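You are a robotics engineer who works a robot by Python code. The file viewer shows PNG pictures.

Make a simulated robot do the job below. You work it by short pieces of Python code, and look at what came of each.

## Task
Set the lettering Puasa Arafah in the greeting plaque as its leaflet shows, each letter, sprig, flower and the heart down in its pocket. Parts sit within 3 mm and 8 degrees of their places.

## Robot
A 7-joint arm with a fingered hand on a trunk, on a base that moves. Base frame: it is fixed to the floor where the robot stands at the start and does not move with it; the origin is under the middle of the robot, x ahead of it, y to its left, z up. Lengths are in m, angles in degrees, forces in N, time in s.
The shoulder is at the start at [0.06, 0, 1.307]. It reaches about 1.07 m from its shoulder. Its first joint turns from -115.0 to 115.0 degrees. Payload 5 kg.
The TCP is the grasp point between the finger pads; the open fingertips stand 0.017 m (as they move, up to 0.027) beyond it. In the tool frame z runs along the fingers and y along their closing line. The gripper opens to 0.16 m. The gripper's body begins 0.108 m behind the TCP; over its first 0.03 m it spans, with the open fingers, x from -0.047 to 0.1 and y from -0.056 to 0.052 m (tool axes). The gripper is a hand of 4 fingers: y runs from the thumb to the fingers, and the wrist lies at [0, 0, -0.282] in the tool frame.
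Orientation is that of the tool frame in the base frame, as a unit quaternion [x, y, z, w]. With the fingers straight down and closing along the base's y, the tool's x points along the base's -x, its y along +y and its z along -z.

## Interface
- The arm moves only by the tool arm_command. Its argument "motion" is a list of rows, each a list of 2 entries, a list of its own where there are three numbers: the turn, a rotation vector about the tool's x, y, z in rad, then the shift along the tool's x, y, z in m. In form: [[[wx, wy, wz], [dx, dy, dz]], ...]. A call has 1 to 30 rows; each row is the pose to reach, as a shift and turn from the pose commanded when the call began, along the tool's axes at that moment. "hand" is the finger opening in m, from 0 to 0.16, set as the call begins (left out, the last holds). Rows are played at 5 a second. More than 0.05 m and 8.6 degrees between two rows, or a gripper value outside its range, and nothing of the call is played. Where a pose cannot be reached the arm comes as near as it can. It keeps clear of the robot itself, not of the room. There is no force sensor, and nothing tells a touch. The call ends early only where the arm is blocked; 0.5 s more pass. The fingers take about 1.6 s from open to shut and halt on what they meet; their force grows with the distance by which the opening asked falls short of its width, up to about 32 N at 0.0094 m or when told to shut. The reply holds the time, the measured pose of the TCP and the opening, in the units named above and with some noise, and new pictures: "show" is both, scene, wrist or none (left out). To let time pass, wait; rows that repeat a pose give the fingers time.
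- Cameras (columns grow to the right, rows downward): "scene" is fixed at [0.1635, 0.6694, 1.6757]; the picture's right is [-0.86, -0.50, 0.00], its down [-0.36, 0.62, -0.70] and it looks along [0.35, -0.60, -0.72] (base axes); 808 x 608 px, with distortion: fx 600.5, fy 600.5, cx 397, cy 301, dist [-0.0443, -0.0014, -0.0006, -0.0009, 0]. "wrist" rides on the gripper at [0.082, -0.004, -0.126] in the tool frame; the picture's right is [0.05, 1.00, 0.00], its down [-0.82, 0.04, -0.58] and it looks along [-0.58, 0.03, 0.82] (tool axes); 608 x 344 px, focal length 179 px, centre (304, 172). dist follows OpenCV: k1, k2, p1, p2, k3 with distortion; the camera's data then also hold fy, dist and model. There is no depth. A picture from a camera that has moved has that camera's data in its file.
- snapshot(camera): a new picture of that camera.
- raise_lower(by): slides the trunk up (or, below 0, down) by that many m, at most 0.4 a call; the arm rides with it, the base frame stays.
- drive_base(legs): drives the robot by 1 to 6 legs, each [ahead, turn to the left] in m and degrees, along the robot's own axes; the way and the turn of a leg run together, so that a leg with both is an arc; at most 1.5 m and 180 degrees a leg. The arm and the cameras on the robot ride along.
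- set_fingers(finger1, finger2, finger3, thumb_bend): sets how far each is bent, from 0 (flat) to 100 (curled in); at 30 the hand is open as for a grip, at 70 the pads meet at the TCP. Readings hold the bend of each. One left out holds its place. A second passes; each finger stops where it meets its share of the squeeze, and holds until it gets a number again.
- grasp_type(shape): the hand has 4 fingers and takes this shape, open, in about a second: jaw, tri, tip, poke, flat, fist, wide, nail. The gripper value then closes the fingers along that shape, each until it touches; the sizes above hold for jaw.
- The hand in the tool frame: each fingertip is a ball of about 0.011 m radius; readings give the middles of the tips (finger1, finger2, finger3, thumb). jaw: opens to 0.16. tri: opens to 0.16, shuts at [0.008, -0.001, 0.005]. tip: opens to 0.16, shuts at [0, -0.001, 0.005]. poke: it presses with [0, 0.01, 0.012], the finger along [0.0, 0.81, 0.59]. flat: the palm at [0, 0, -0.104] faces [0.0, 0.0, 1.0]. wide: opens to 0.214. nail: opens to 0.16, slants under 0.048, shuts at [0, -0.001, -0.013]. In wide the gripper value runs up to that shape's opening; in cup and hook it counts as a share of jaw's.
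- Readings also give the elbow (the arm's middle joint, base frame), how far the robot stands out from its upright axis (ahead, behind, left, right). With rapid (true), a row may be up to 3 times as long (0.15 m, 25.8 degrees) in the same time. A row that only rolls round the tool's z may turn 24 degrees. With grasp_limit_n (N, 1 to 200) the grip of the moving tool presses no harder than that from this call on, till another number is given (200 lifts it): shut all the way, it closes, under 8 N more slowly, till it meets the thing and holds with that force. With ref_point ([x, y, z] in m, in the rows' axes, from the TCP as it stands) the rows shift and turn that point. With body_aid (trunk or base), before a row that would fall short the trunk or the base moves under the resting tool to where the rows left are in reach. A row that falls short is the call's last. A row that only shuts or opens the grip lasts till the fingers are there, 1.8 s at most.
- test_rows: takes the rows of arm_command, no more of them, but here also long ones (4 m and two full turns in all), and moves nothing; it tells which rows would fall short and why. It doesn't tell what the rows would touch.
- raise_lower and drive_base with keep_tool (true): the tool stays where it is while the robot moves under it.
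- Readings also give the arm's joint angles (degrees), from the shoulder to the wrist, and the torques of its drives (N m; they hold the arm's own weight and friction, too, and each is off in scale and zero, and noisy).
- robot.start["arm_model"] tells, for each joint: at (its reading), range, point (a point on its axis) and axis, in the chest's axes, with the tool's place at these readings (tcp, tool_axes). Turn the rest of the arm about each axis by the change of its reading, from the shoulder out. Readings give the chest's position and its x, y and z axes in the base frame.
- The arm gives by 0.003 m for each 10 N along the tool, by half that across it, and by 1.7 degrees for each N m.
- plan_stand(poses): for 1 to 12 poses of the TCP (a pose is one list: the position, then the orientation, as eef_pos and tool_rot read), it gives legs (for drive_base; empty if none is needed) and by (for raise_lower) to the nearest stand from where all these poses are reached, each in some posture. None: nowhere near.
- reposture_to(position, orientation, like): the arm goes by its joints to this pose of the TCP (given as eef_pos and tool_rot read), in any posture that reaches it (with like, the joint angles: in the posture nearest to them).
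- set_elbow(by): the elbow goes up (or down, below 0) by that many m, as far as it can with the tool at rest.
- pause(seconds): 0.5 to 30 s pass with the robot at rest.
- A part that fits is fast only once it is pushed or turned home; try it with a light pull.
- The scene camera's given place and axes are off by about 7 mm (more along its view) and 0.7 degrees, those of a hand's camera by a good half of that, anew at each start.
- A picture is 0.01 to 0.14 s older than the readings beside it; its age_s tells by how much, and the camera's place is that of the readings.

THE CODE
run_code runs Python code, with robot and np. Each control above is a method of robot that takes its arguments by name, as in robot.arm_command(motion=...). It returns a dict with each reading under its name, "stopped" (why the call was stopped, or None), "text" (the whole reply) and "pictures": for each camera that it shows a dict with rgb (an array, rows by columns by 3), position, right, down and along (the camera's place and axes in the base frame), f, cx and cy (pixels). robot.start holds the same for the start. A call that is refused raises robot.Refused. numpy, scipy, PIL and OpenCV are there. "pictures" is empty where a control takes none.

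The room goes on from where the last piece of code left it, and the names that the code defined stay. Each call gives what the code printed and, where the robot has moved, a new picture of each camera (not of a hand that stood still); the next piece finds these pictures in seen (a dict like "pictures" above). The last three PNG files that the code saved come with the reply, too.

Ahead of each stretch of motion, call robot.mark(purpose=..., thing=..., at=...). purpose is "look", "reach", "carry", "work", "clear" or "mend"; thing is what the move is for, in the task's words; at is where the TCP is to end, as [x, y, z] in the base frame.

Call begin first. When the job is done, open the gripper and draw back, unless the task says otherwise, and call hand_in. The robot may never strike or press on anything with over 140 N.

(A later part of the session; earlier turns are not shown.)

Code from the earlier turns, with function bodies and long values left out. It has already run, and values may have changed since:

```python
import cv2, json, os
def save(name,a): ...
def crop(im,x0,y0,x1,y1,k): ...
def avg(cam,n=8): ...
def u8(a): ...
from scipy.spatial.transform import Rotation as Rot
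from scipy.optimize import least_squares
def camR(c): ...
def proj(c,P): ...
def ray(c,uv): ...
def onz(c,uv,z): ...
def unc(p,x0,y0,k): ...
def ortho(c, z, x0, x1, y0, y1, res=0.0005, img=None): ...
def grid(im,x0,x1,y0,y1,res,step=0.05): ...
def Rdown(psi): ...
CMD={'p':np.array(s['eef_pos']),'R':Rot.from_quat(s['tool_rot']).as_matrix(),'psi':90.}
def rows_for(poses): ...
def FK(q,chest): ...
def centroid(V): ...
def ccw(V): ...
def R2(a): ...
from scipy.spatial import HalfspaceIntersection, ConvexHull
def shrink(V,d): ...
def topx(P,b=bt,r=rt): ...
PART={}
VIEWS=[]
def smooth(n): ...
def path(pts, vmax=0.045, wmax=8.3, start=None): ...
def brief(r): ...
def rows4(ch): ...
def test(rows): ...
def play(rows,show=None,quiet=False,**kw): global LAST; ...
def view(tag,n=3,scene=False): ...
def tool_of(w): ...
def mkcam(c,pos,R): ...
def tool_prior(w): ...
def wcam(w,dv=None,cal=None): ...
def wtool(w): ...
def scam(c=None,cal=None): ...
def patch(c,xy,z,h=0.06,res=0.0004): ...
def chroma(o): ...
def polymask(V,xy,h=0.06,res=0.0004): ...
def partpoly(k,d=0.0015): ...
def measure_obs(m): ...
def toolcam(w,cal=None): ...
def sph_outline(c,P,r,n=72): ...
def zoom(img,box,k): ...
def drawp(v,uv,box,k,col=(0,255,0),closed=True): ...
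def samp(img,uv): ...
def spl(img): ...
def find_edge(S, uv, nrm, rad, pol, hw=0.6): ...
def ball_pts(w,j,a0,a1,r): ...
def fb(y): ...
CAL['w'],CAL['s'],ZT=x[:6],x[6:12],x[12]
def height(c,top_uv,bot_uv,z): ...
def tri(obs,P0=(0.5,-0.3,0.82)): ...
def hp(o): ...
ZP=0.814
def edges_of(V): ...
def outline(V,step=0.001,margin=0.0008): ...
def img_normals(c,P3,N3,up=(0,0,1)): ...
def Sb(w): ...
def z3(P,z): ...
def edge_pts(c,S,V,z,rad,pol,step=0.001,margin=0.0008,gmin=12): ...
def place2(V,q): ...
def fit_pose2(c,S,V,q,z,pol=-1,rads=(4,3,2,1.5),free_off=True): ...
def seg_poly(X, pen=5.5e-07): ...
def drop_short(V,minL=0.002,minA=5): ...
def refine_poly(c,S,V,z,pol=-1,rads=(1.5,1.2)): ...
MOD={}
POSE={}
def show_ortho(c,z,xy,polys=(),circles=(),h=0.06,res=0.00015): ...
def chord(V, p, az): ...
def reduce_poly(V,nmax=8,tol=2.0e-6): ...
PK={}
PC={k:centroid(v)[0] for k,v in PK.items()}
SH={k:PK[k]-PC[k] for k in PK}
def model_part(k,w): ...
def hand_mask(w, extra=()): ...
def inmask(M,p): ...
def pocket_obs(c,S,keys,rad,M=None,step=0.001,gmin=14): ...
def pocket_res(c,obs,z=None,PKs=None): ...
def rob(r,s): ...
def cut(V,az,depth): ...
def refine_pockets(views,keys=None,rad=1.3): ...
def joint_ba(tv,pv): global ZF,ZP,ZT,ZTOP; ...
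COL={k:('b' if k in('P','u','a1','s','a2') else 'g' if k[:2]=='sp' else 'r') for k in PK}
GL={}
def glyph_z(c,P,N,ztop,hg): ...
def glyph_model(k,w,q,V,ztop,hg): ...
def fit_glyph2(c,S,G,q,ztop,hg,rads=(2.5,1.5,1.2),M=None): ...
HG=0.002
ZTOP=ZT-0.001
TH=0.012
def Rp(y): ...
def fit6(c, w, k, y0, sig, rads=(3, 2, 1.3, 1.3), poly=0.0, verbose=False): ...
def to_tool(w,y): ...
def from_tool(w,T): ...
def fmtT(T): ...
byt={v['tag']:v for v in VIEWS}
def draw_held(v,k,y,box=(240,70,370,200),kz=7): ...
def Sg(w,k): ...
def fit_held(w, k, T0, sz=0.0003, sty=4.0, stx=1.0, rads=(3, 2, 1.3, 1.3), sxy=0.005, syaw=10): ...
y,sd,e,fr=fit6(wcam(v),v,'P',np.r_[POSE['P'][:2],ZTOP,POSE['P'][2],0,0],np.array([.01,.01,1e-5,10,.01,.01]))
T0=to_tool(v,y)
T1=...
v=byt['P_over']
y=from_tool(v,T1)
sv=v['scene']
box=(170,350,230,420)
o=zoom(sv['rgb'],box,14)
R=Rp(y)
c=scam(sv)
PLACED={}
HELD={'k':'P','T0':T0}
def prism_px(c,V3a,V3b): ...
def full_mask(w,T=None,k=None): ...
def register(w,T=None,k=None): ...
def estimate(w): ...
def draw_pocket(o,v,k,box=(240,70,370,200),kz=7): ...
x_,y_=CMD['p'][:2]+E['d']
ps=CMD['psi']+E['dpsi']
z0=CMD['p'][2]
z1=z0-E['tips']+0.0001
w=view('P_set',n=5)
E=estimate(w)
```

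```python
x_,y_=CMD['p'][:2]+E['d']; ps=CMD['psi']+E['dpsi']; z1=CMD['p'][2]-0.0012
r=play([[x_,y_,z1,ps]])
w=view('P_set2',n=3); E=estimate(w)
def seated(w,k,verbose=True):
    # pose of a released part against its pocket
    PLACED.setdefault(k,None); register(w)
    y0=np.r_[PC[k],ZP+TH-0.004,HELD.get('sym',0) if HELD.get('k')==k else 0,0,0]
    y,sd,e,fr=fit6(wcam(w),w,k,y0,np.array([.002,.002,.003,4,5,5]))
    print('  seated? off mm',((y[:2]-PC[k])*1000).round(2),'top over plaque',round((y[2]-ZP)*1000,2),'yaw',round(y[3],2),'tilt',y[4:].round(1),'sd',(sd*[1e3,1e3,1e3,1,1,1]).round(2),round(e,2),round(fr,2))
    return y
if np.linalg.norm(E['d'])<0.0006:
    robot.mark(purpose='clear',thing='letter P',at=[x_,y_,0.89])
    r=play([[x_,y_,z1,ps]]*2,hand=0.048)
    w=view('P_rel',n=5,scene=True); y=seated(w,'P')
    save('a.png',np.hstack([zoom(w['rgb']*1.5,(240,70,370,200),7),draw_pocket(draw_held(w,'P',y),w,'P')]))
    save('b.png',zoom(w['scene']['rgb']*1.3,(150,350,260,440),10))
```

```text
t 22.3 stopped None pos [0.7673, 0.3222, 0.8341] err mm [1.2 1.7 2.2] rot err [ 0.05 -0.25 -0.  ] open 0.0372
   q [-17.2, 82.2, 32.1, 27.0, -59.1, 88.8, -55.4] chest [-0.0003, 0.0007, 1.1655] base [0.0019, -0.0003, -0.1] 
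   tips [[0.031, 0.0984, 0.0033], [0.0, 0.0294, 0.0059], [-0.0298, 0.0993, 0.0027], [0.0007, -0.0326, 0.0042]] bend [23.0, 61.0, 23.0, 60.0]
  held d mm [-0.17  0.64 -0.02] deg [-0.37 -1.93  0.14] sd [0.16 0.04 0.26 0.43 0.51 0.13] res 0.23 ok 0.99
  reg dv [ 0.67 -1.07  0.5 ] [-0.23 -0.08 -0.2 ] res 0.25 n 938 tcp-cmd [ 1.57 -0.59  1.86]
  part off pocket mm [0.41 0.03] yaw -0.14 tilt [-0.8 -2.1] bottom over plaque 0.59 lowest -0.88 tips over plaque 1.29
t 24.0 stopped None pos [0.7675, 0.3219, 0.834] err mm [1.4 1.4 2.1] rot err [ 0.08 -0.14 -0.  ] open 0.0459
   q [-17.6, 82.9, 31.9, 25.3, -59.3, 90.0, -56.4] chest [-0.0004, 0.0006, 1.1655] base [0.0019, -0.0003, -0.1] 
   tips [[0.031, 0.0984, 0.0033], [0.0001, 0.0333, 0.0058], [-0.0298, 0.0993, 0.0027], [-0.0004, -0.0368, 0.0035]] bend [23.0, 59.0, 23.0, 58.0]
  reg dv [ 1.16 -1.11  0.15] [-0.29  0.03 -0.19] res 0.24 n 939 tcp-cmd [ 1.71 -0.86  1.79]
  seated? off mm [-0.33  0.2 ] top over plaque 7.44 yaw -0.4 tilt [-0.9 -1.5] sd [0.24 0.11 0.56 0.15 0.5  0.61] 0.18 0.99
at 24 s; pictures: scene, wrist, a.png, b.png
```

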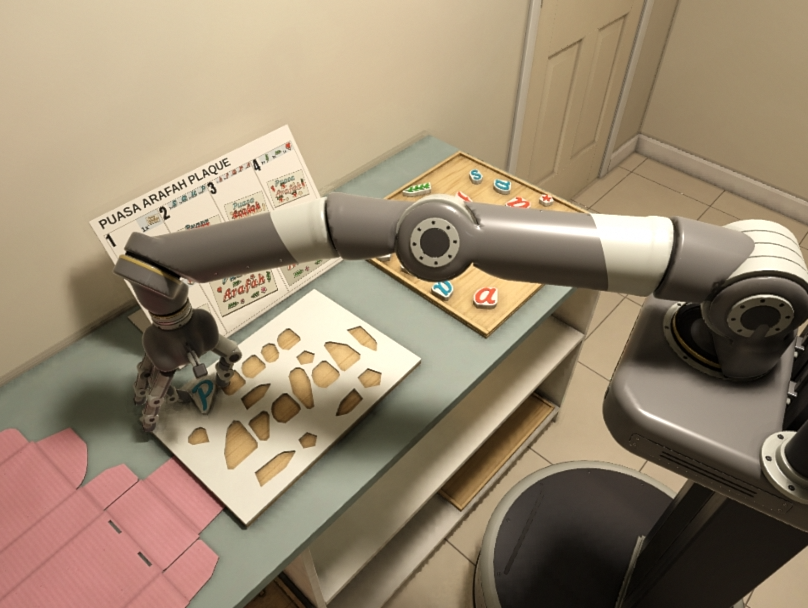

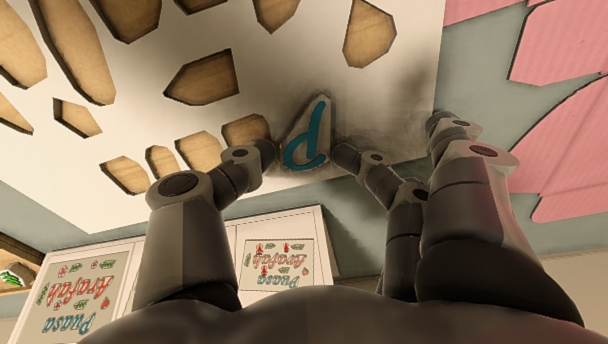

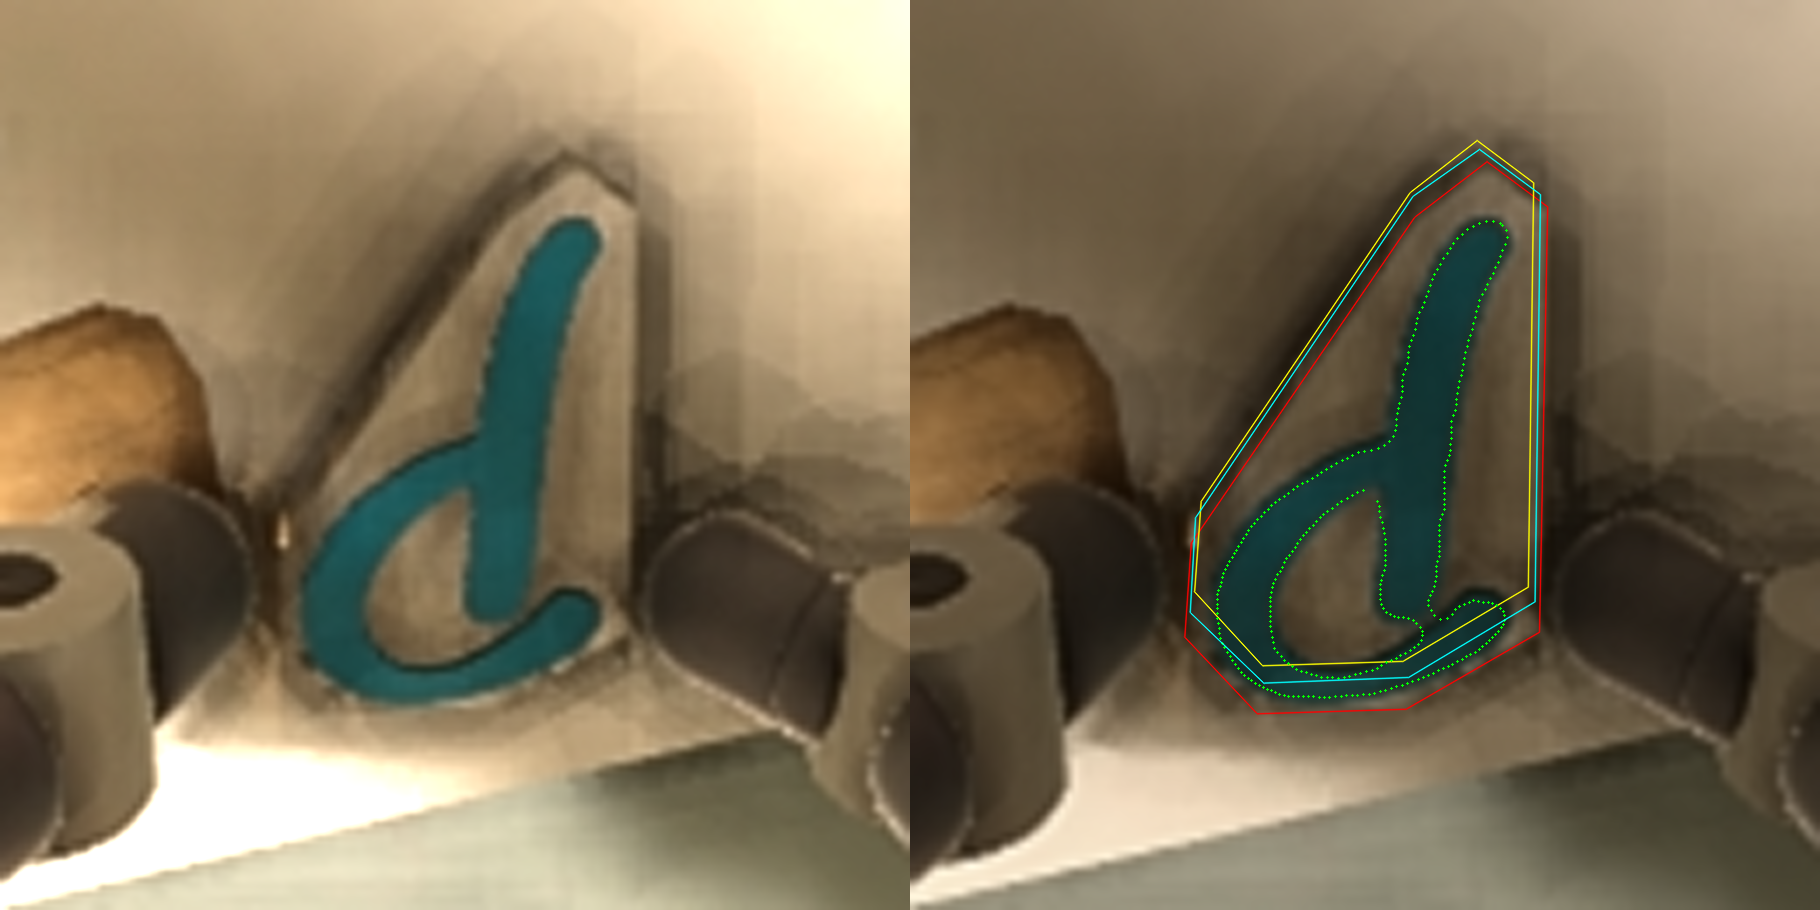

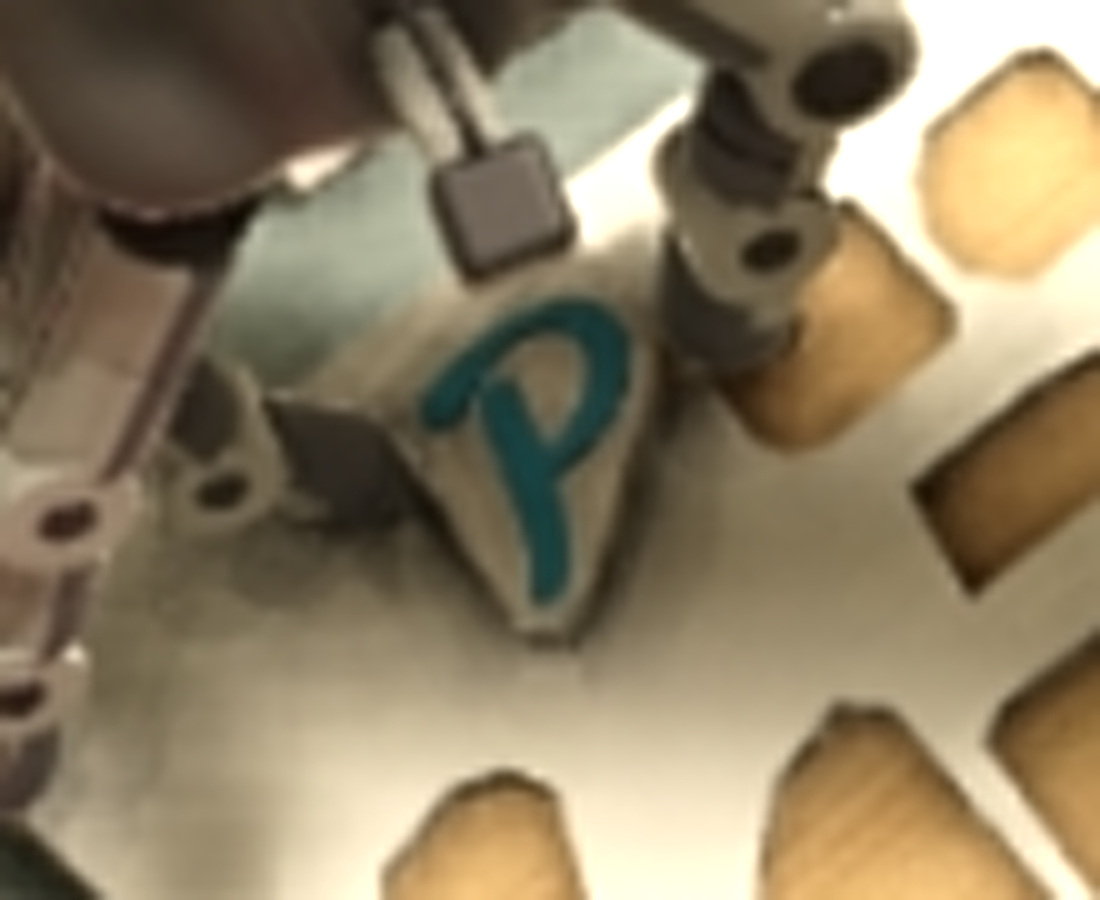

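```python
PLACED['P']=y
v=byt['P_down']; c=toolcam(v)
def onx(c,uv,x):
    r=ray(c,uv); return c['position']+r*(x-c['position'][0])/r[0]
print('finger joint',onx(c,unc((1270,700),220,70,8),0.0105).round(4),'thumb joint',onx(c,unc((148,663),220,70,8),0.0135).round(4),'thumb knuckle',onx(c,np.array([176,185.]),0.015).round(4),v['read']['fingertips'])
sc=scam()
BL=onz(sc,unc((500,1272),80,115,5),0.80); BR=onz(sc,unc((1338,708),80,115,5),0.80); print(BL,BR)
u_=(BR-BL)/np.linalg.norm(BR-BL)
def onplane(c,uv,P0,n):
    r=ray(c,uv); return c['position']+r*((P0-c['position'])@n)/(r@n)
TL=onplane(sc,unc((45,530),80,115,5),BL,u_); TR=onplane(sc,unc((1035,45),80,115,5),BR,u_); print(TL,TR)
LN=np.cross(u_,TL-BL); LN/=np.linalg.norm(LN); LN*=-np.sign(LN[0]); print('leaflet normal',LN,'lean',np.degrees(np.arcsin(LN[2])))
for k in PC: print(k,PC[k].round(4),'to leaflet',round((np.r_[PC[k],0.82]-BL)@LN,3),'| tray',PART[k].round(3))
RIM=np.array([onz(sc,unc(p,330,140,5),0.8147)[:2] for p in [(1392,411),(648,57),(783,965)]]); print(RIM)
print([round((np.r_[p,0.83]-BL)@LN,3) for p in (PART['sp4'][:2],PART['flb'][:2])])
```

```text
finger joint [ 0.0105  0.0529 -0.0126] thumb joint [ 0.0135 -0.0457 -0.0186] thumb knuckle [ 0.015  -0.0653 -0.0555] [[0.03, 0.1241, -0.0153], [0.0003, 0.0351, 0.007], [-0.0299, 0.1245, -0.0151], [-0.0002, -0.0385, 0.0035]]
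[0.85430391 0.29766324 0.8       ] [ 0.76226398 -0.11545654  0.8       ]
[0.99479247 0.26636346 1.06743249] [ 0.90975592 -0.14831661  1.06221251]
leaflet normal [-0.85949329  0.19148854  0.47392344] lean 28.289278428273892
P [0.7621 0.325 ] to leaflet 0.094 | tray [   0.375   -0.466 -122.   ]
u [0.7417 0.2783] to leaflet 0.103 | tray [ 0.617 -0.144 20.   ]
a1 [0.7329 0.2318] to leaflet 0.101 | tray [   0.529   -0.116 -176.   ]
s [0.7261 0.1906] to leaflet 0.099 | tray [  0.643  -0.509 166.   ]
a2 [0.718 0.148] to leaflet 0.098 | tray [ 0.569 -0.503 26.   ]
heart [0.7151 0.39  ] to leaflet 0.147 | tray [  0.535  -0.31  164.   ]
sp1 [0.6883 0.2781] to leaflet 0.148 | tray [ 0.435 -0.388 66.   ]
A [0.6495 0.3668] to leaflet 0.199 | tray [   0.617   -0.39  -162.   ]
r [0.6399 0.3203] to leaflet 0.198 | tray [ 0.661 -0.322  4.   ]
a3 [0.6271 0.273 ] to leaflet 0.2 | tray [  0.443  -0.137 -54.   ]
f [0.63  0.222] to leaflet 0.188 | tray [  0.549  -0.228 138.   ]
a4 [0.6105 0.1798] to leaflet 0.196 | tray [ 0.507 -0.452 94.   ]
h [0.6092 0.1262] to leaflet 0.187 | tray [  0.426  -0.278 -12.   ]
sp2 [0.5982 0.0725] to leaflet 0.187 | tray [   0.738   -0.387 -108.   ]
flr [0.6625 0.1663] to leaflet 0.149 | tray [   0.457   -0.504 -136.   ]
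sp3 [0.5732 0.3689] to leaflet 0.265 | tray [  0.703  -0.254 -76.   ]
fls [0.5557 0.3031] to leaflet 0.267 | tray [ 0.504 -0.372 -8.   ]
sp4 [0.5391 0.208 ] to leaflet 0.263 | tray [ 0.765 -0.199 36.   ]
flb [0.5363 0.1458] to leaflet 0.254 | tray [  0.691  -0.147 138.   ]
[[ 0.30439075 -0.501569  ]
 [ 0.73117378 -0.59554438]
 [ 0.40388333 -0.05501699]]
[np.float64(-0.004), np.float64(0.07)]
at 24 s; pictures: none, as the robot has not moved
```

```python
def pdist(V,P):
    # signed-ish distance of points to a convex polygon (0 inside)
    t,n,L=edges_of(V); D=P[:,None,:]-V[None]; u=np.clip((D*t).sum(2),0,L); d=np.linalg.norm(D-u[...,None]*t,axis=2).min(1)
    return np.where(((D*n).sum(2)<0).all(1),0,d)
def closest(V,p):
    t,n,L=edges_of(V); D=p-V; u=np.clip((D*t).sum(1),0,L); X=V+u[:,None]*t; i=np.linalg.norm(X-p,axis=1).argmin(); return X[i],min(u[i],L[i]-u[i])
RF,RT=0.0105,0.0127
def grip(V,az,o):
    d=np.array([np.cos(np.radians(az)),np.sin(np.radians(az))]); e=np.array([-d[1],d[0]]); out=[]; ts=np.arange(0.065,0,-0.0001)
    for sg,r in((1,RF),(-1,RT)):
        P=o*e+sg*ts[:,None]*d; hit=pdist(V,P)<=r
        if not hit.any(): return None
        B=P[hit.argmax()]; X,m=closest(V,B); out.append((B,X,(B-X)/np.linalg.norm(B-X),m))
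    ax=out[0][1]-out[1][1]; ax/=np.linalg.norm(ax)
    ang=[np.degrees(np.arccos(np.clip(sg*(q[2]@ax),-1,1))) for sg,q in zip((1,-1),out)]
    wdt=np.linalg.norm(out[0][0]-out[1][0])-RF-RT; cen=(out[0][0]-d*RF+out[1][0]+d*RT)/2
    return dict(az=az,o=o,ang=max(ang),skew=np.degrees(np.arccos(np.clip(ax@d,-1,1))),w=wdt,cen=cen,m=(out[0][3],out[1][3]))
def spheres(cen,psi,op):
    d=np.array([np.cos(np.radians(psi)),np.sin(np.radians(psi))]); e=np.array([-d[1],d[0]]); S=[]
    for a in np.linspace(0,1,5):
        S.append(np.r_[cen+d*(op/2+RF+0.018*a),RF+0.0195*a,RF+0.0015*a]); S.append(np.r_[cen-d*(op/2+RT+0.008*a),RT+0.022*a,RT+0.0013*a])
    sp=[np.r_[cen+d*0.099+e*sg*0.03,RF+0.004,RF] for sg in(1,-1)]
    return np.array(S),np.array(sp)
def clear(S,obst):
    best=(0.05,'')
    for name,V,h in obst:
        d=(np.hypot(pdist(V,S[:,:2]),np.maximum(S[:,2]-h,0))-S[:,3]).min()
        if d<best[0]: best=(d,name)
    return best
ra=(RIM[1]-RIM[0])/np.linalg.norm(RIM[1]-RIM[0]); rb=np.array([-ra[1],ra[0]]); La=np.linalg.norm(RIM[1]-RIM[0]); Lb=np.linalg.norm(RIM[2]-RIM[0])
def rect(a0,a1,b0,b1): return ccw(np.array([RIM[0]+ra*a+rb*b_ for a,b_ in((a0,b0),(a1,b0),(a1,b1),(a0,b1))]))
RIMS=[('rim',rect(*q),0.006) for q in((0,La,0,0.008),(0,La,Lb-0.008,Lb),(0,0.008,0,Lb),(La-0.008,La,0,Lb))]
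INTRAY=[k for k in PART if k!='P']
def tray_obst(but,left): return RIMS+[(k,place2(shrink(SH[k],0.0003),POSE.get(k,PART[k])),0.013) for k in left if k!=but]
def plaque_obst(done): return [(k,PK[k],0.009) for k in done]
CAND={}
for k in INTRAY:
    V=shrink(SH[k],0.0003); cs=[]
    for az in range(0,360,3):
        for o in np.arange(-0.010,0.0101,0.002):
            g=grip(V,az,o)
            if g and g['ang']<21 and g['skew']<8: cs.append(g)
    CAND[k]=cs
def wrap(a): return (a+180)%360-180
def azim(p): return np.degrees(np.arctan2(p[1],p[0]-0.06))
def options(k,pk,done,left,angs=None,top=8):
    to=tray_obst(k,left); po=plaque_obst(done); q=POSE.get(k,PART[k]); out=[]
    for a in (angs or [q[2]]):
        for g in CAND[k]:
            # g is given in the frame of pocket k; pocket pk may be turned against it
            dl=POCKROT.get((k,pk),0)
            c1=q[:2]+R2(a)@g['cen']; c2=PC[pk]+R2(dl)@g['cen']; p1=g['az']+a; p2=g['az']+dl
            S1,sp1=spheres(c1,p1,g['w']+0.007); S2,sp2=spheres(c2,p2,g['w']+0.005)
            cl=[clear(S1,to),clear(S2,po),clear(sp1,to),clear(sp2,po)]
            j1=wrap(p1-azim(c1)); j2=wrap(p2-azim(c2))
            cost=g['ang']/5+abs(g['o'])*150+sum(1.0 for m in g['m'] if m<0.0015)+max(0,0.002-cl[0][0])*1500+max(0,0.001-cl[1][0])*1500+(cl[3][0]<0.002)*3+max(0,abs(j1)-145)/6+max(0,abs(j2)-145)/6+abs(j2-j1)/150+max(0,g['w']-0.05)*30
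            d=np.array([np.cos(np.radians(p2)),np.sin(np.radians(p2))]); e=np.array([-d[1],d[0]])
            lf=min((np.r_[c2+d*0.124+e*sg*0.03,0.849]-BL)@LN for sg in(1,-1))-0.011
            if lf<0.01 and (c2+d*0.124)[1]<0.36: cost+=20
            out.append((cost,a,g,cl,j1,j2,p1,p2))
    out.sort(key=lambda z:z[0]); shown=[]
    for o in out:
        if any(o[1]==s_[1] and abs(wrap(o[2]['az']-s_[2]['az']))<25 for s_ in shown): continue
        shown.append(o); g=o[2]
        print('%s->%s cost %.1f a %d az %d o %.0f ang %.0f w %.0f m %.1f/%.1f pick psi %d (rel %d) place %d (rel %d) clear'%(k,pk,o[0],o[1],g['az'],g['o']*1e3,g['ang'],g['w']*1e3,g['m'][0]*1e3,g['m'][1]*1e3,wrap(o[6]),o[4],wrap(o[7]),o[5]),[(round(c[0]*1e3,1),c[1]) for c in o[3]])
        if len(shown)>=top: break
    return shown
POCKROT={}
blue=['P','u','a1','s','a2']
options('u','u',['P'],INTRAY,[20,-160],6); print()
options('a1','a1',['P'],INTRAY,None,4); options('a1','a2',['P'],INTRAY,None,3); print()
options('a2','a2',['P'],INTRAY,None,4); options('a2','a1',['P'],INTRAY,None,3); print()
options('s','s',['P'],INTRAY,[166,-14],6); options('s','s',['P','u','a1','a2'],['s'],[166,-14],4)
save('a.png',np.hstack([show_ortho(wcam(VIEWS[i]) if i>=0 else scam(),ZT,PART[k][:2],h=0.035,res=0.0002) for i,k in((-1,'u'),(1,'u'),(2,'u'),(-1,'s'),(0,'s'))]))
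```

```text
u->u cost 2.2 a -160 az 171 o 2 ang 2 w 42 m 12.5/11.8 pick psi 11 (rel 25) place 171 (rel 148) clear [(np.float64(2.7), 'flb'), (np.float64(13.3), 'P'), (np.float64(-0.0), 'flb'), (50.0, '')]
u->u cost 3.1 a 20 az 300 o 0 ang 1 w 56 m 0.0/0.0 pick psi -40 (rel -25) place -60 (rel -82) clear [(np.float64(1.8), 'rim'), (np.float64(11.7), 'P'), (np.float64(4.4), 'sp3'), (50.0, '')]
u->u cost 4.0 a -160 az 126 o 2 ang 9 w 55 m 2.9/0.0 pick psi -34 (rel -19) place 126 (rel 103) clear [(np.float64(3.6), 'rim'), (np.float64(19.7), 'P'), (np.float64(3.4), 'flb'), (np.float64(23.8), 'P')]
u->u cost 4.4 a 20 az 120 o 0 ang 1 w 56 m 0.0/0.0 pick psi 140 (rel 154) place 120 (rel 97) clear [(np.float64(4.1), 'rim'), (np.float64(13.6), 'P'), (np.float64(-9.0), 'a1'), (np.float64(20.2), 'P')]
u->u cost 4.9 a 20 az 171 o 0 ang 2 w 42 m 14.5/11.2 pick psi -169 (rel -154) place 171 (rel 148) clear [(np.float64(1.8), 'flb'), (np.float64(11.5), 'P'), (np.float64(-6.9), 'a1'), (50.0, '')]
u->u cost 5.6 a -160 az 300 o 0 ang 1 w 56 m 0.0/0.0 pick psi 140 (rel 154) place -60 (rel -82) clear [(np.float64(3.7), 'rim'), (np.float64(11.7), 'P'), (np.float64(-9.0), 'a1'), (50.0, '')]

a1->a1 cost 2.7 a -176 az 171 o 0 ang 3 w 41 m 13.6/6.9 pick psi -5 (rel 8) place 171 (rel 152) clear [(np.float64(9.9), 'rim'), (50.0, ''), (np.float64(-9.0), 'u'), (50.0, '')]
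a1->a1 cost 14.1 a -176 az 255 o -4 ang 1 w 41 m 6.8/3.5 pick psi 79 (rel 92) place -105 (rel -124) clear [(np.float64(-5.9), 'rim'), (np.float64(22.9), 'P'), (50.0, ''), (50.0, '')]
a1->a1 cost 14.8 a -176 az 135 o -2 ang 12 w 53 m 0.0/0.0 pick psi -41 (rel -26) place 135 (rel 115) clear [(np.float64(-4.0), 'rim'), (50.0, ''), (np.float64(-9.0), 'u'), (np.float64(40.3), 'P')]
a1->a1 cost 15.5 a -176 az 228 o -4 ang 2 w 42 m 2.8/6.6 pick psi 52 (rel 65) place -132 (rel -151) clear [(np.float64(-6.0), 'rim'), (np.float64(22.9), 'P'), (np.float64(33.9), 'rim'), (50.0, '')]
a1->a2 cost 3.8 a -176 az 171 o 0 ang 3 w 41 m 13.6/6.9 pick psi -5 (rel 8) place 171 (rel 158) clear [(np.float64(9.9), 'rim'), (50.0, ''), (np.float64(-9.0), 'u'), (50.0, '')]
a1->a2 cost 12.8 a -176 az 75 o 4 ang 1 w 41 m 3.5/6.7 pick psi -101 (rel -87) place 75 (rel 62) clear [(np.float64(-5.3), 'rim'), (50.0, ''), (np.float64(-9.0), 'f'), (np.float64(46.1), 'P')]
a1->a2 cost 14.0 a -176 az 48 o 4 ang 2 w 42 m 6.5/2.7 pick psi -128 (rel -114) place 48 (rel 35) clear [(np.float64(-6.0), 'rim'), (50.0, ''), (np.float64(2.3), 'a3'), (np.float64(41.6), 'P')]

a2->a2 cost 1.3 a 26 az 255 o -2 ang 2 w 41 m 7.8/1.9 pick psi -79 (rel -34) place -105 (rel -117) clear [(np.float64(4.4), 'rim'), (50.0, ''), (np.float64(14.2), 'rim'), (50.0, '')]
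a2->a2 cost 1.4 a 26 az 75 o 2 ang 2 w 41 m 1.8/7.8 pick psi 101 (rel 145) place 75 (rel 62) clear [(np.float64(2.9), 'rim'), (50.0, ''), (np.float64(-0.7), 'A'), (np.float64(46.8), 'P')]
a2->a2 cost 3.9 a 26 az 228 o -2 ang 7 w 42 m 2.6/5.0 pick psi -106 (rel -61) place -132 (rel -144) clear [(np.float64(0.9), 'rim'), (50.0, ''), (np.float64(32.9), 'rim'), (50.0, '')]
a2->a2 cost 4.7 a 26 az 171 o 0 ang 3 w 41 m 14.4/5.2 pick psi -163 (rel -118) place 171 (rel 158) clear [(np.float64(6.5), 's'), (50.0, ''), (np.float64(-9.0), 'flr'), (50.0, '')]
a2->a1 cost 1.4 a 26 az 255 o -2 ang 2 w 41 m 7.8/1.9 pick psi -79 (rel -34) place -105 (rel -124) clear [(np.float64(4.4), 'rim'), (np.float64(22.6), 'P'), (np.float64(14.2), 'rim'), (50.0, '')]
a2->a1 cost 3.6 a 26 az 171 o 0 ang 3 w 41 m 14.4/5.2 pick psi -163 (rel -118) place 171 (rel 152) clear [(np.float64(6.5), 's'), (50.0, ''), (np.float64(-9.0), 'flr'), (50.0, '')]
a2->a1 cost 4.4 a 26 az 75 o 2 ang 2 w 41 m 1.8/7.8 pick psi 101 (rel 145) place 75 (rel 55) clear [(np.float64(2.9), 'rim'), (np.float64(18.1), 'P'), (np.float64(-0.7), 'A'), (np.float64(-5.0), 'P')]

s->s cost 1.1 a -14 az 60 o 0 ang 4 w 29 m 9.2/8.1 pick psi 46 (rel 87) place 60 (rel 44) clear [(np.float64(19.4), 'rim'), (50.0, ''), (np.float64(10.5), 'rim'), (np.float64(2.8), 'P')]
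s->s cost 1.1 a -14 az 243 o 0 ang 4 w 28 m 9.4/10.5 pick psi -131 (rel -89) place -117 (rel -132) clear [(np.float64(16.8), 'rim'), (50.0, ''), (np.float64(0.4), 'rim'), (50.0, '')]
s->s cost 1.7 a 166 az 60 o 0 ang 4 w 29 m 9.2/8.1 pick psi -134 (rel -92) place 60 (rel 44) clear [(np.float64(17.6), 'rim'), (50.0, ''), (np.float64(-1.5), 'rim'), (np.float64(2.8), 'P')]
s->s cost 2.3 a 166 az 243 o 0 ang 4 w 28 m 9.4/10.5 pick psi 49 (rel 90) place -117 (rel -132) clear [(np.float64(18.7), 'rim'), (50.0, ''), (np.float64(13.9), 'rim'), (50.0, '')]
s->s cost 2.6 a 166 az 141 o 2 ang 2 w 47 m 2.1/0.0 pick psi -53 (rel -12) place 141 (rel 125) clear [(np.float64(21.1), 'rim'), (50.0, ''), (np.float64(-1.9), 'rim'), (50.0, '')]
s->s cost 4.3 a -14 az 117 o 4 ang 12 w 44 m 0.0/1.7 pick psi 103 (rel 144) place 117 (rel 101) clear [(np.float64(10.8), 'rim'), (50.0, ''), (np.float64(-9.0), 'A'), (np.float64(39.8), 'P')]
s->s cost 2.6 a 166 az 141 o 2 ang 2 w 47 m 2.1/0.0 pick psi -53 (rel -12) place 141 (rel 125) clear [(np.float64(21.1), 'rim'), (np.float64(6.6), 'a1'), (np.float64(-1.9), 'rim'), (np.float64(41.8), 'u')]
s->s cost 5.0 a 166 az 168 o 2 ang 8 w 43 m 2.5/0.1 pick psi -26 (rel 14) place 168 (rel 152) clear [(np.float64(38.7), 'rim'), (np.float64(18.0), 'a2'), (np.float64(-2.0), 'rim'), (50.0, '')]
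s->s cost 5.8 a -14 az 141 o 2 ang 2 w 47 m 2.1/0.0 pick psi 127 (rel 168) place 141 (rel 125) clear [(np.float64(18.2), 'rim'), (np.float64(6.6), 'a1'), (50.0, ''), (np.float64(41.8), 'u')]
s->s cost 9.4 a -14 az 171 o 0 ang 9 w 43 m 2.9/0.0 pick psi 157 (rel -161) place 171 (rel 155) clear [(np.float64(38.5), 'rim'), (np.float64(15.8), 'a1'), (np.float64(36.6), 'rim'), (50.0, '')]
at 24 s; pictures: a.png
```

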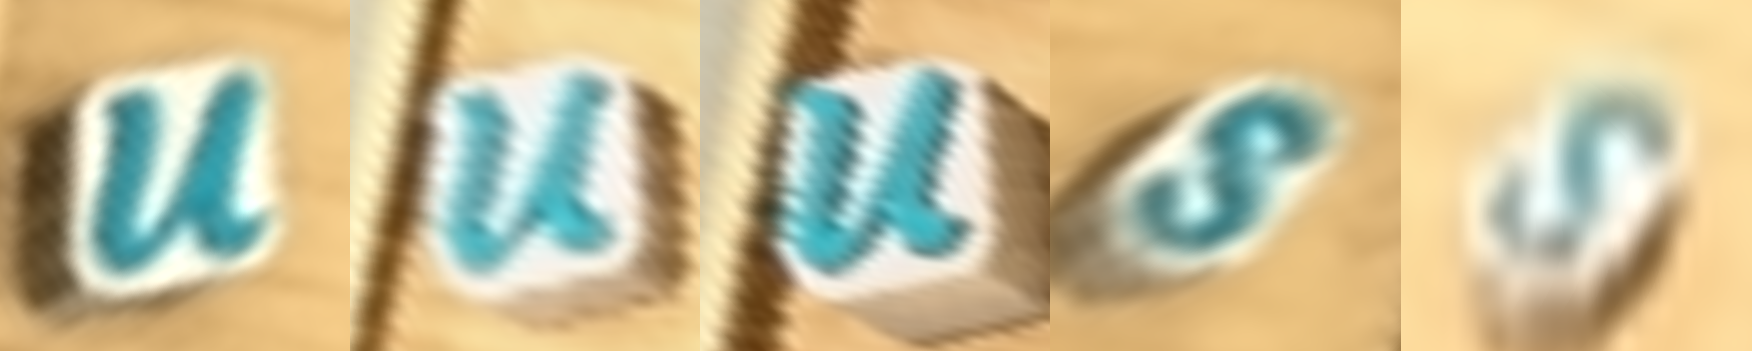

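```python
HS=np.array([[.03,.124,-.015,.011],[-.03,.124,-.015,.011],[.03,.099,.003,.011],[-.03,.099,.003,.011],[.03,.09,-.05,.014],[-.03,.09,-.05,.014],[0,-.075,-.055,.017],[0,-.05,0.004,.013],[0,.05,.006,.011],[.085,0,-.125,.022],[-.06,0,-.13,.022],[0,0,-.14,.062],[0,0,-.28,.065]])
LV=(TL+TR-BL-BR)/2; LH=np.linalg.norm(LV); LV/=LH; LW=np.linalg.norm(BR-BL)
def leaflet_gap(rows):
    g=1
    for q in rows:
        P=HS[:,:3]@Rdown(q[3]).T+q[:3]-BL; X=np.clip(P@u_,0,LW)[:,None]*u_+np.clip(P@LV,0,LH)[:,None]*LV
        g=min(g,(np.linalg.norm(P-X,axis=1)-HS[:,3]).min())
    return g
def unwrap_psi(psi,p): # the branch of psi that the wrist can take at p
    a=azim(p); return 360+a+wrap(psi-a)
def transfer(p1,psi1,z1,ztr=0.888,bulge=0.0,zup=0.858,wmax=12.):
    # lift straight, glide over while turning, come straight down
    p0=CMD['p'].copy(); ps0=CMD['psi']; p1=np.array(p1[:2]); D=np.linalg.norm(p1-p0[:2])
    rows=[[p0[0],p0[1],z,ps0] for z in p0[2]+np.array([0.004,0.013,0.026]) if z<zup+0.004]
    zs=rows[-1][2] if rows else p0[2]; ze=max(z1,0.866)
    n=int(max(6,np.ceil(max(D/0.046,abs(psi1-ps0)/wmax)*1.12+3)))
    while True:
        u=smooth(n); mid=[]
        for i,a in enumerate(u):
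            xy=p0[:2]+(p1-p0[:2])*a; xy[0]-=bulge*np.sin(np.pi*a)
            z=min(ztr,zs+0.015*(i+1),ze+0.012*(n-1-i)); mid.append([xy[0],xy[1],z,ps0+(psi1-ps0)*a])
        M_=np.array(([rows[-1]] if rows else [list(p0)+[ps0]])+mid); d=np.diff(M_,axis=0)
        if np.linalg.norm(d[:,:3],axis=1).max()<0.0495 and np.abs(d[:,3]).max()<wmax: break
        n+=1
    rows+=mid
    if z1<ze-1e-6: rows+=[[p1[0],p1[1],z1+(ze-z1)*a,psi1] for a in (0.6,0.28,0.08,0)]
    return np.array(rows)
def go(rows,**kw):
    t=test(rows); g=leaflet_gap(rows); print('rows',len(rows),'leaflet gap',round(g,3),t)
    assert t.startswith('every') and g>0.008
    r=play(rows,**kw); assert not r['stopped']
    return r
NAME={'u':'letter u','a1':'blue letter a','a2':'blue letter a','s':'letter s','A':'letter A','r':'letter r','a3':'red letter a','a4':'red letter a','f':'letter f','h':'letter h','heart':'heart','flr':'red flower','fls':'small pink flower','flb':'large pink flower',**{k:'sprig' for k in('sp1','sp2','sp3','sp4')}}
def hover(k,az,o,wmax=8.4,extra=0.007,**kw):
    g=grip(shrink(SH[k],0.0003),az,o); q=POSE.get(k,PART[k]); c1=q[:2]+R2(q[2])@g['cen']; psi=unwrap_psi(az+q[2],c1)
    HELD.clear(); HELD.update(k=k,az=az,o=o,op=g['w']+extra)
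    robot.mark(purpose='reach',thing=NAME[k],at=[c1[0],c1[1],0.828])
    rows=transfer(c1,psi,0.872,wmax=wmax,**kw)
    # the fingers keep their opening until they are above the set parts
    i=int((rows[:,2]>0.848).argmax())+1
    if abs(HELD['op']-OPEN[0])>0.003 and HELD['op']>OPEN[0] and i>1 and PLACED:
        t=test(rows); assert t.startswith('every'),t
        play(rows[:i],quiet=True); rows=rows[i:]
    if abs(HELD['op']-OPEN[0])>0.003: OPEN[0]=HELD['op']; r=go(rows,hand=OPEN[0])
    else: r=go(rows)
    w=view(k+'_hover',n=4); wcam(w); HELD['hover']=w
    return w
OPEN=[0.048]
def look(k,w=None):
    w=w or HELD['hover']; W=model_part(k,w); GL[k]=glyph_model(k,w,POSE[k],MOD[k],ZTOP,HG); q=POSE[k]
    g=grip(ccw(MOD[k]),HELD['az'],HELD['o']); HELD['g']=g; c1=q[:2]+R2(q[2])@g['cen']; psi=HELD['az']+q[2]
    S1,sp1=spheres(c1,psi,OPEN[0]); to=tray_obst(k,INTRAY)
    print('  grip ang %.1f skew %.1f w %.1f m %s open %.1f'%(g['ang'],g['skew'],g['w']*1e3,np.round(np.array(g['m'])*1e3,1),OPEN[0]*1e3),'clear',clear(S1,to),'spare',clear(sp1,to))
    o=show_ortho(wcam(w),ZTOP,q[:2],[(W,(255,0,0))],[(S1[0],RF,(0,255,0)),(S1[1],RT,(0,255,255))],res=0.00015); b=(q[0]-.06,q[0]+.06,q[1]-.06,q[1]+.06)
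    for p in topx(onz(wcam(w),proj(wcam(w),z3(place2(GL[k][0],q),ZTOP+HG/2)),ZTOP),b,0.00015): cv2.circle(o,tuple(int(round(t)) for t in p),1,(0,0,0),-1)
    return o
w=hover('a2',255,-0.002,bulge=0.04)
o=look('a2'); save('a.png',np.hstack([o,show_ortho(wcam(w),ZTOP,PART['s'][:2])]))
```

```text
rows 27 leaflet gap 0.044 every row is in reach
t 29.9 stopped None pos [0.5662, -0.5004, 0.8724] err mm [-0.3  1.8  0.4] rot err [0.34 0.03 0.02] open 0.0466
   q [51.4, 61.5, 13.3, 60.1, -32.8, 70.6, 21.3] chest [0.0002, 0.001, 1.1663] base [0.0019, -0.0003, -0.1] 
   tips [[0.0299, 0.1246, -0.0156], [0.0006, 0.0349, 0.0071], [-0.0301, 0.1239, -0.0147], [-0.0004, -0.0368, 0.0035]] bend [2.0, 58.0, 2.0, 58.0]
a2 pose [ 0.569  -0.5024 27.3508] vs scene mm [0.3 0.5] clearance 0.4 res 0.23 0.16 n 9
  normals [ 172. -134. -104.  -50.   -6.   27.   56.   76.  112.] len [29.7  8.6 30.3  6.8 21.  13.4 12.9 11.3 11.9]
  grip ang 1.6 skew 0.6 w 40.9 m [8.5 0.7] open 48.0 clear (np.float64(0.005124687957616397), 'rim') spare (np.float64(0.012105215443169155), 'rim')
at 30 s; pictures: scene, wrist, a.png
```

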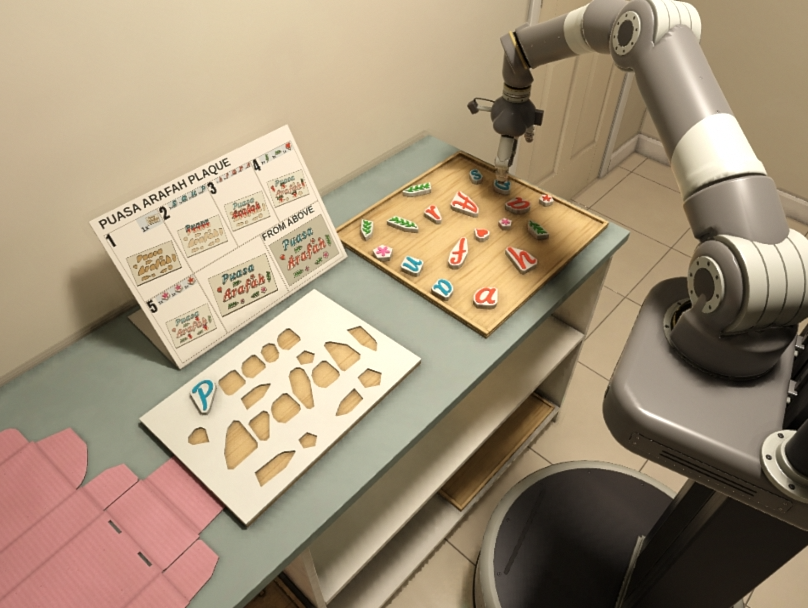

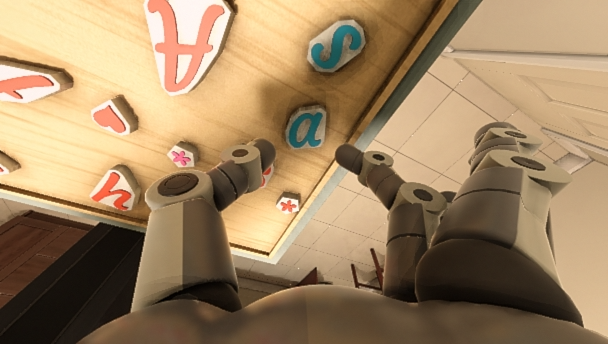

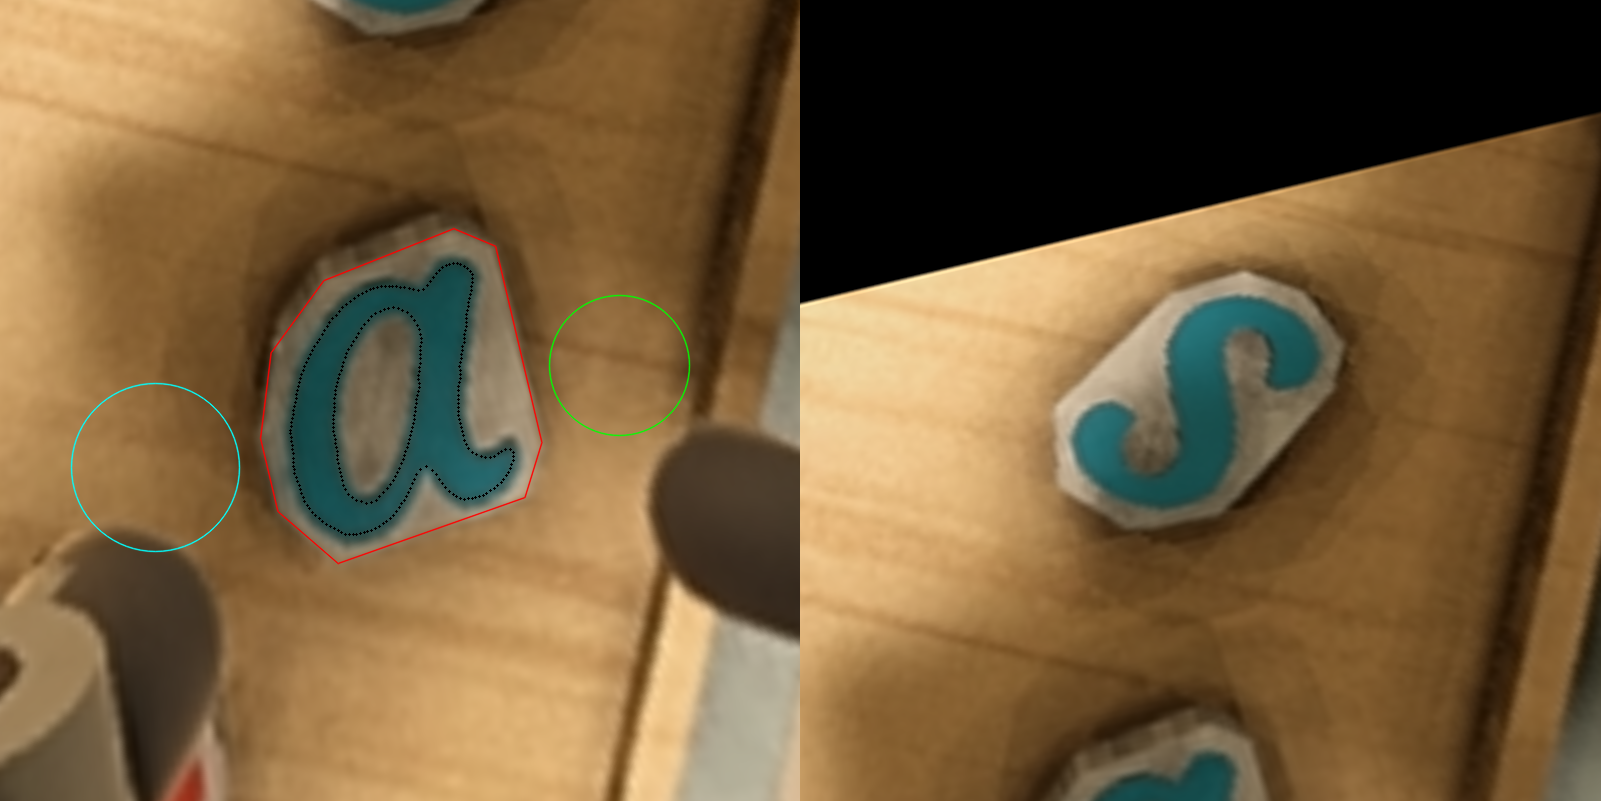

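```python
for a in (166,-14):
    print(a,fit_pose2(wcam(w),Sb(w),shrink(SH['s'],0.0004),np.r_[PART['s'][:2],a],ZTOP,rads=(4,3,2,1.5,1.5)))
def down(k,o=None,az=None,zg=0.8278):
    if o is not None: HELD['o']=o
    if az is not None: HELD['az']=az
    g=grip(ccw(MOD[k]),HELD['az'],HELD['o']); HELD['g']=g; q=POSE[k]; c1=q[:2]+R2(q[2])@g['cen']; psi=unwrap_psi(HELD['az']+q[2],c1)
    wh=HELD['hover']; c1=c1-(wtool(wh)[0]-wh['cmd'][0])[:2]*0.7+0.0005*np.array([np.cos(np.radians(psi)),np.sin(np.radians(psi))])
    print('  grip ang %.1f w %.1f m %s'%(g['ang'],g['w']*1e3,np.round(np.array(g['m'])*1e3,1)))
    robot.mark(purpose='reach',thing=NAME[k],at=[c1[0],c1[1],zg])
    p0=np.r_[CMD['p'][:2],CMD['psi']]; p1=np.r_[c1,psi]; rows=[]
    for z,a in ((0.863,0.6),(0.851,1),(0.840,1),(0.832,1),(zg+0.0008,1),(zg,1)):
        p=p0+(p1-p0)*a; rows.append([p[0],p[1],z,p[2]])
    r=play(rows); assert not r['stopped']
    v=view(k+'_down',n=4); c=wcam(v); HELD['down']=v
    y,sd,e,fr=fit6(c,v,k,np.r_[q[:2],ZTOP,q[2],0,0],np.array([.01,.01,0.0003,10,.01,.01]))
    HELD['T0']=to_tool(v,y); print('  at grip',fmtT(HELD['T0']),'moved mm',((y[:3]-np.r_[q[:2],ZTOP])*1000).round(2),round(y[3]-q[2],2),'res',round(e,2),round(fr,2))
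    t,R=HELD['T0']; Vt=(z3(MOD[k],0)@R.T+t)[:,:2]; Vt=ccw(Vt); cen=centroid(Vt)[0]; gg=grip(Vt-cen,90,cen[0]); 
    print('  pinch now: ang %.1f skew %.1f m %s, off-centre %.1f mm'%(gg['ang'],gg['skew'],np.round(np.array(gg['m'])*1e3,1),(gg['cen']+cen)[1]*1e3))
    return v,y
v,y=down('a2',o=-0.004)
save('a.png',np.hstack([zoom(v['rgb']*1.4,(240,70,370,200),6),draw_held(v,'a2',y,kz=6)]))
```

```text
166 (array([  0.6430032 ,  -0.50815464, 164.77043128]), np.float64(7.005176550804822e-05), np.float64(0.13781862925462038), np.float64(1.0))
-14 (array([  0.64302698,  -0.50823875, -17.10992562]), np.float64(0.0001378575306369097), np.float64(0.519098942233186), np.float64(0.9655172413793104))
  grip ang 1.6 w 40.8 m [6.5 2.7]
t 31.2 stopped None pos [0.5659, -0.5026, 0.8279] err mm [1.1 0.5 0.1] rot err [-0.1  -0.13  0.05] open 0.0466
   q [51.3, 65.2, 12.9, 59.8, -32.1, 66.0, 21.7] chest [0.0002, 0.0008, 1.1662] base [0.0019, -0.0003, -0.1] 
   tips [[0.0299, 0.1246, -0.0156], [0.0006, 0.0349, 0.0071], [-0.0301, 0.1239, -0.0147], [-0.0004, -0.0368, 0.0035]] bend [2.0, 58.0, 2.0, 58.0]
  at grip in tool mm [3.48 0.37 6.88] yaw 14.97 tilt(x,y) [0.12 0.06] moved mm [ 0.28 -0.53  0.01] -0.02 res 0.15 1.0
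  pinch now: ang 1.6 skew 0.5 m [7.1 2.2], off-centre -0.8 mm
at 31 s; pictures: scene, wrist, a.png
```

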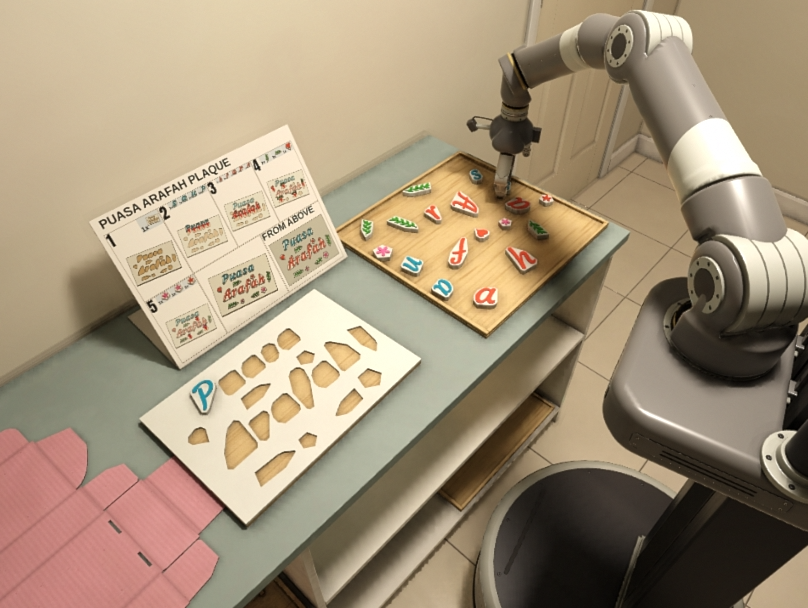

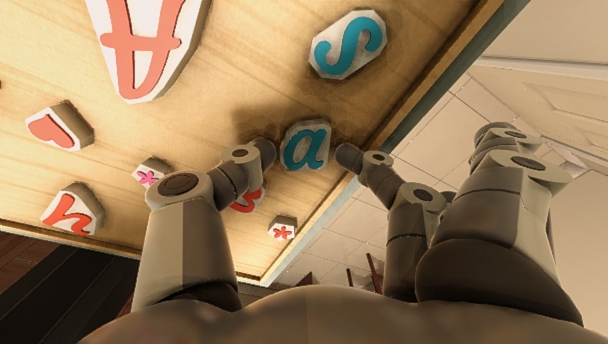

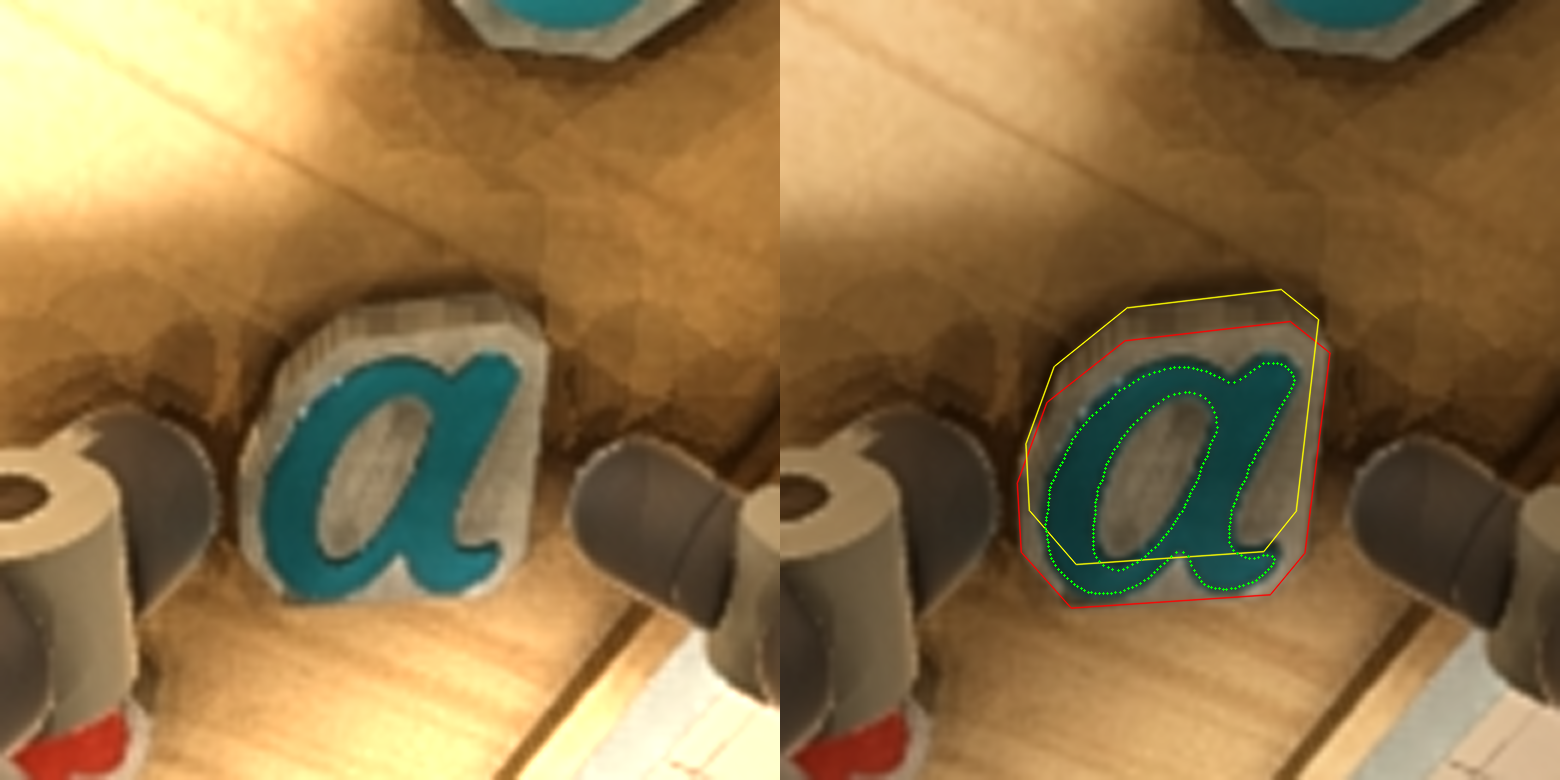

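```python
PART['s'][2]=164.8
FF=[np.array([0.0009,-0.0004,-0.0005])]
def carry(k,force=8,gap=0.004,wmax=8.4,**kw):
    t,R=HELD['T0']; Vt=ccw((z3(MOD[k],0)@R.T+t)[:,:2]); cen=centroid(Vt)[0]; gg=grip(Vt-cen,90,cen[0]); t=t-[0,(gg['cen']+cen)[1],0]; HELD['T0']=(t,R)
    Rw=Rdown(0)@R; yaw0=np.degrees(np.arctan2(Rw[1,0]-Rw[0,1],Rw[0,0]+Rw[1,1])); psi=unwrap_psi(HELD.get('sym',0)-yaw0,PC[k])
    p=np.r_[PC[k],ZP+gap+TH]-Rdown(psi)@t-FF[0]
    rows=np.vstack([[list(CMD['p'])+[CMD['psi']]],transfer(p,psi,p[2],wmax=wmax,**kw)])
    tt=test(rows); g=leaflet_gap(rows); print('rows',len(rows),'leaflet gap',round(g,3),tt,'psi',round(CMD['psi']),'->',round(psi)); assert tt.startswith('every') and g>0.008
    robot.mark(purpose='carry',thing=NAME[k],at=[p[0],p[1],p[2]-gap])
    OPEN[0]=0; r=play(rows,hand=0.0,grasp_limit_n=force); assert not r['stopped']
    return check(k,'_pre')
def check(k,tag,n=5):
    global E
    w=view(k+tag,n=n); E=estimate(w); HELD['w']=w
    return np.hstack([zoom(w['rgb']*1.5,(240,70,370,200),6),draw_pocket(draw_held(w,k,E['y'],kz=6),w,k,kz=6)])
INTRAY.remove('a2')
save('a.png',carry('a2',bulge=0.03))
```

```text
rows 28 leaflet gap 0.075 every row is in reach psi 282 -> 255
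t 38.2 stopped None pos [0.7148, 0.1508, 0.8363] err mm [ 0.7  0.3 -2.5] rot err [-0.23  0.03  0.15] open 0.0357
   q [-7.5, 57.6, 9.2, 73.0, -26.0, 58.8, 108.2] chest [0.0003, 0.0012, 1.1659] base [0.0019, -0.0003, -0.1] 
   tips [[0.0297, 0.095, 0.0045], [0.0003, 0.028, 0.0057], [-0.03, 0.0951, 0.0036], [-0.0003, -0.0307, 0.0037]] bend [27.0, 61.0, 26.0, 61.0]
  held d mm [ 0.15 -0.32 -0.22] deg [-1.07  0.17  0.42] sd [0.14 0.03 0.25 0.46 0.41 0.21] res 0.17 ok 1.00
  reg dv [-0.46  0.61  1.22] [-0.49  0.17 -0.1 ] res 0.2 n 1410 tcp-cmd [-0.    1.    0.38]
  part off pocket mm [-0.81  1.24] yaw -0.45 tilt [-1.6  0.5] bottom over plaque 5.15 lowest 4.52 tips over plaque 6.77
at 38 s; pictures: scene, wrist, a.png
```

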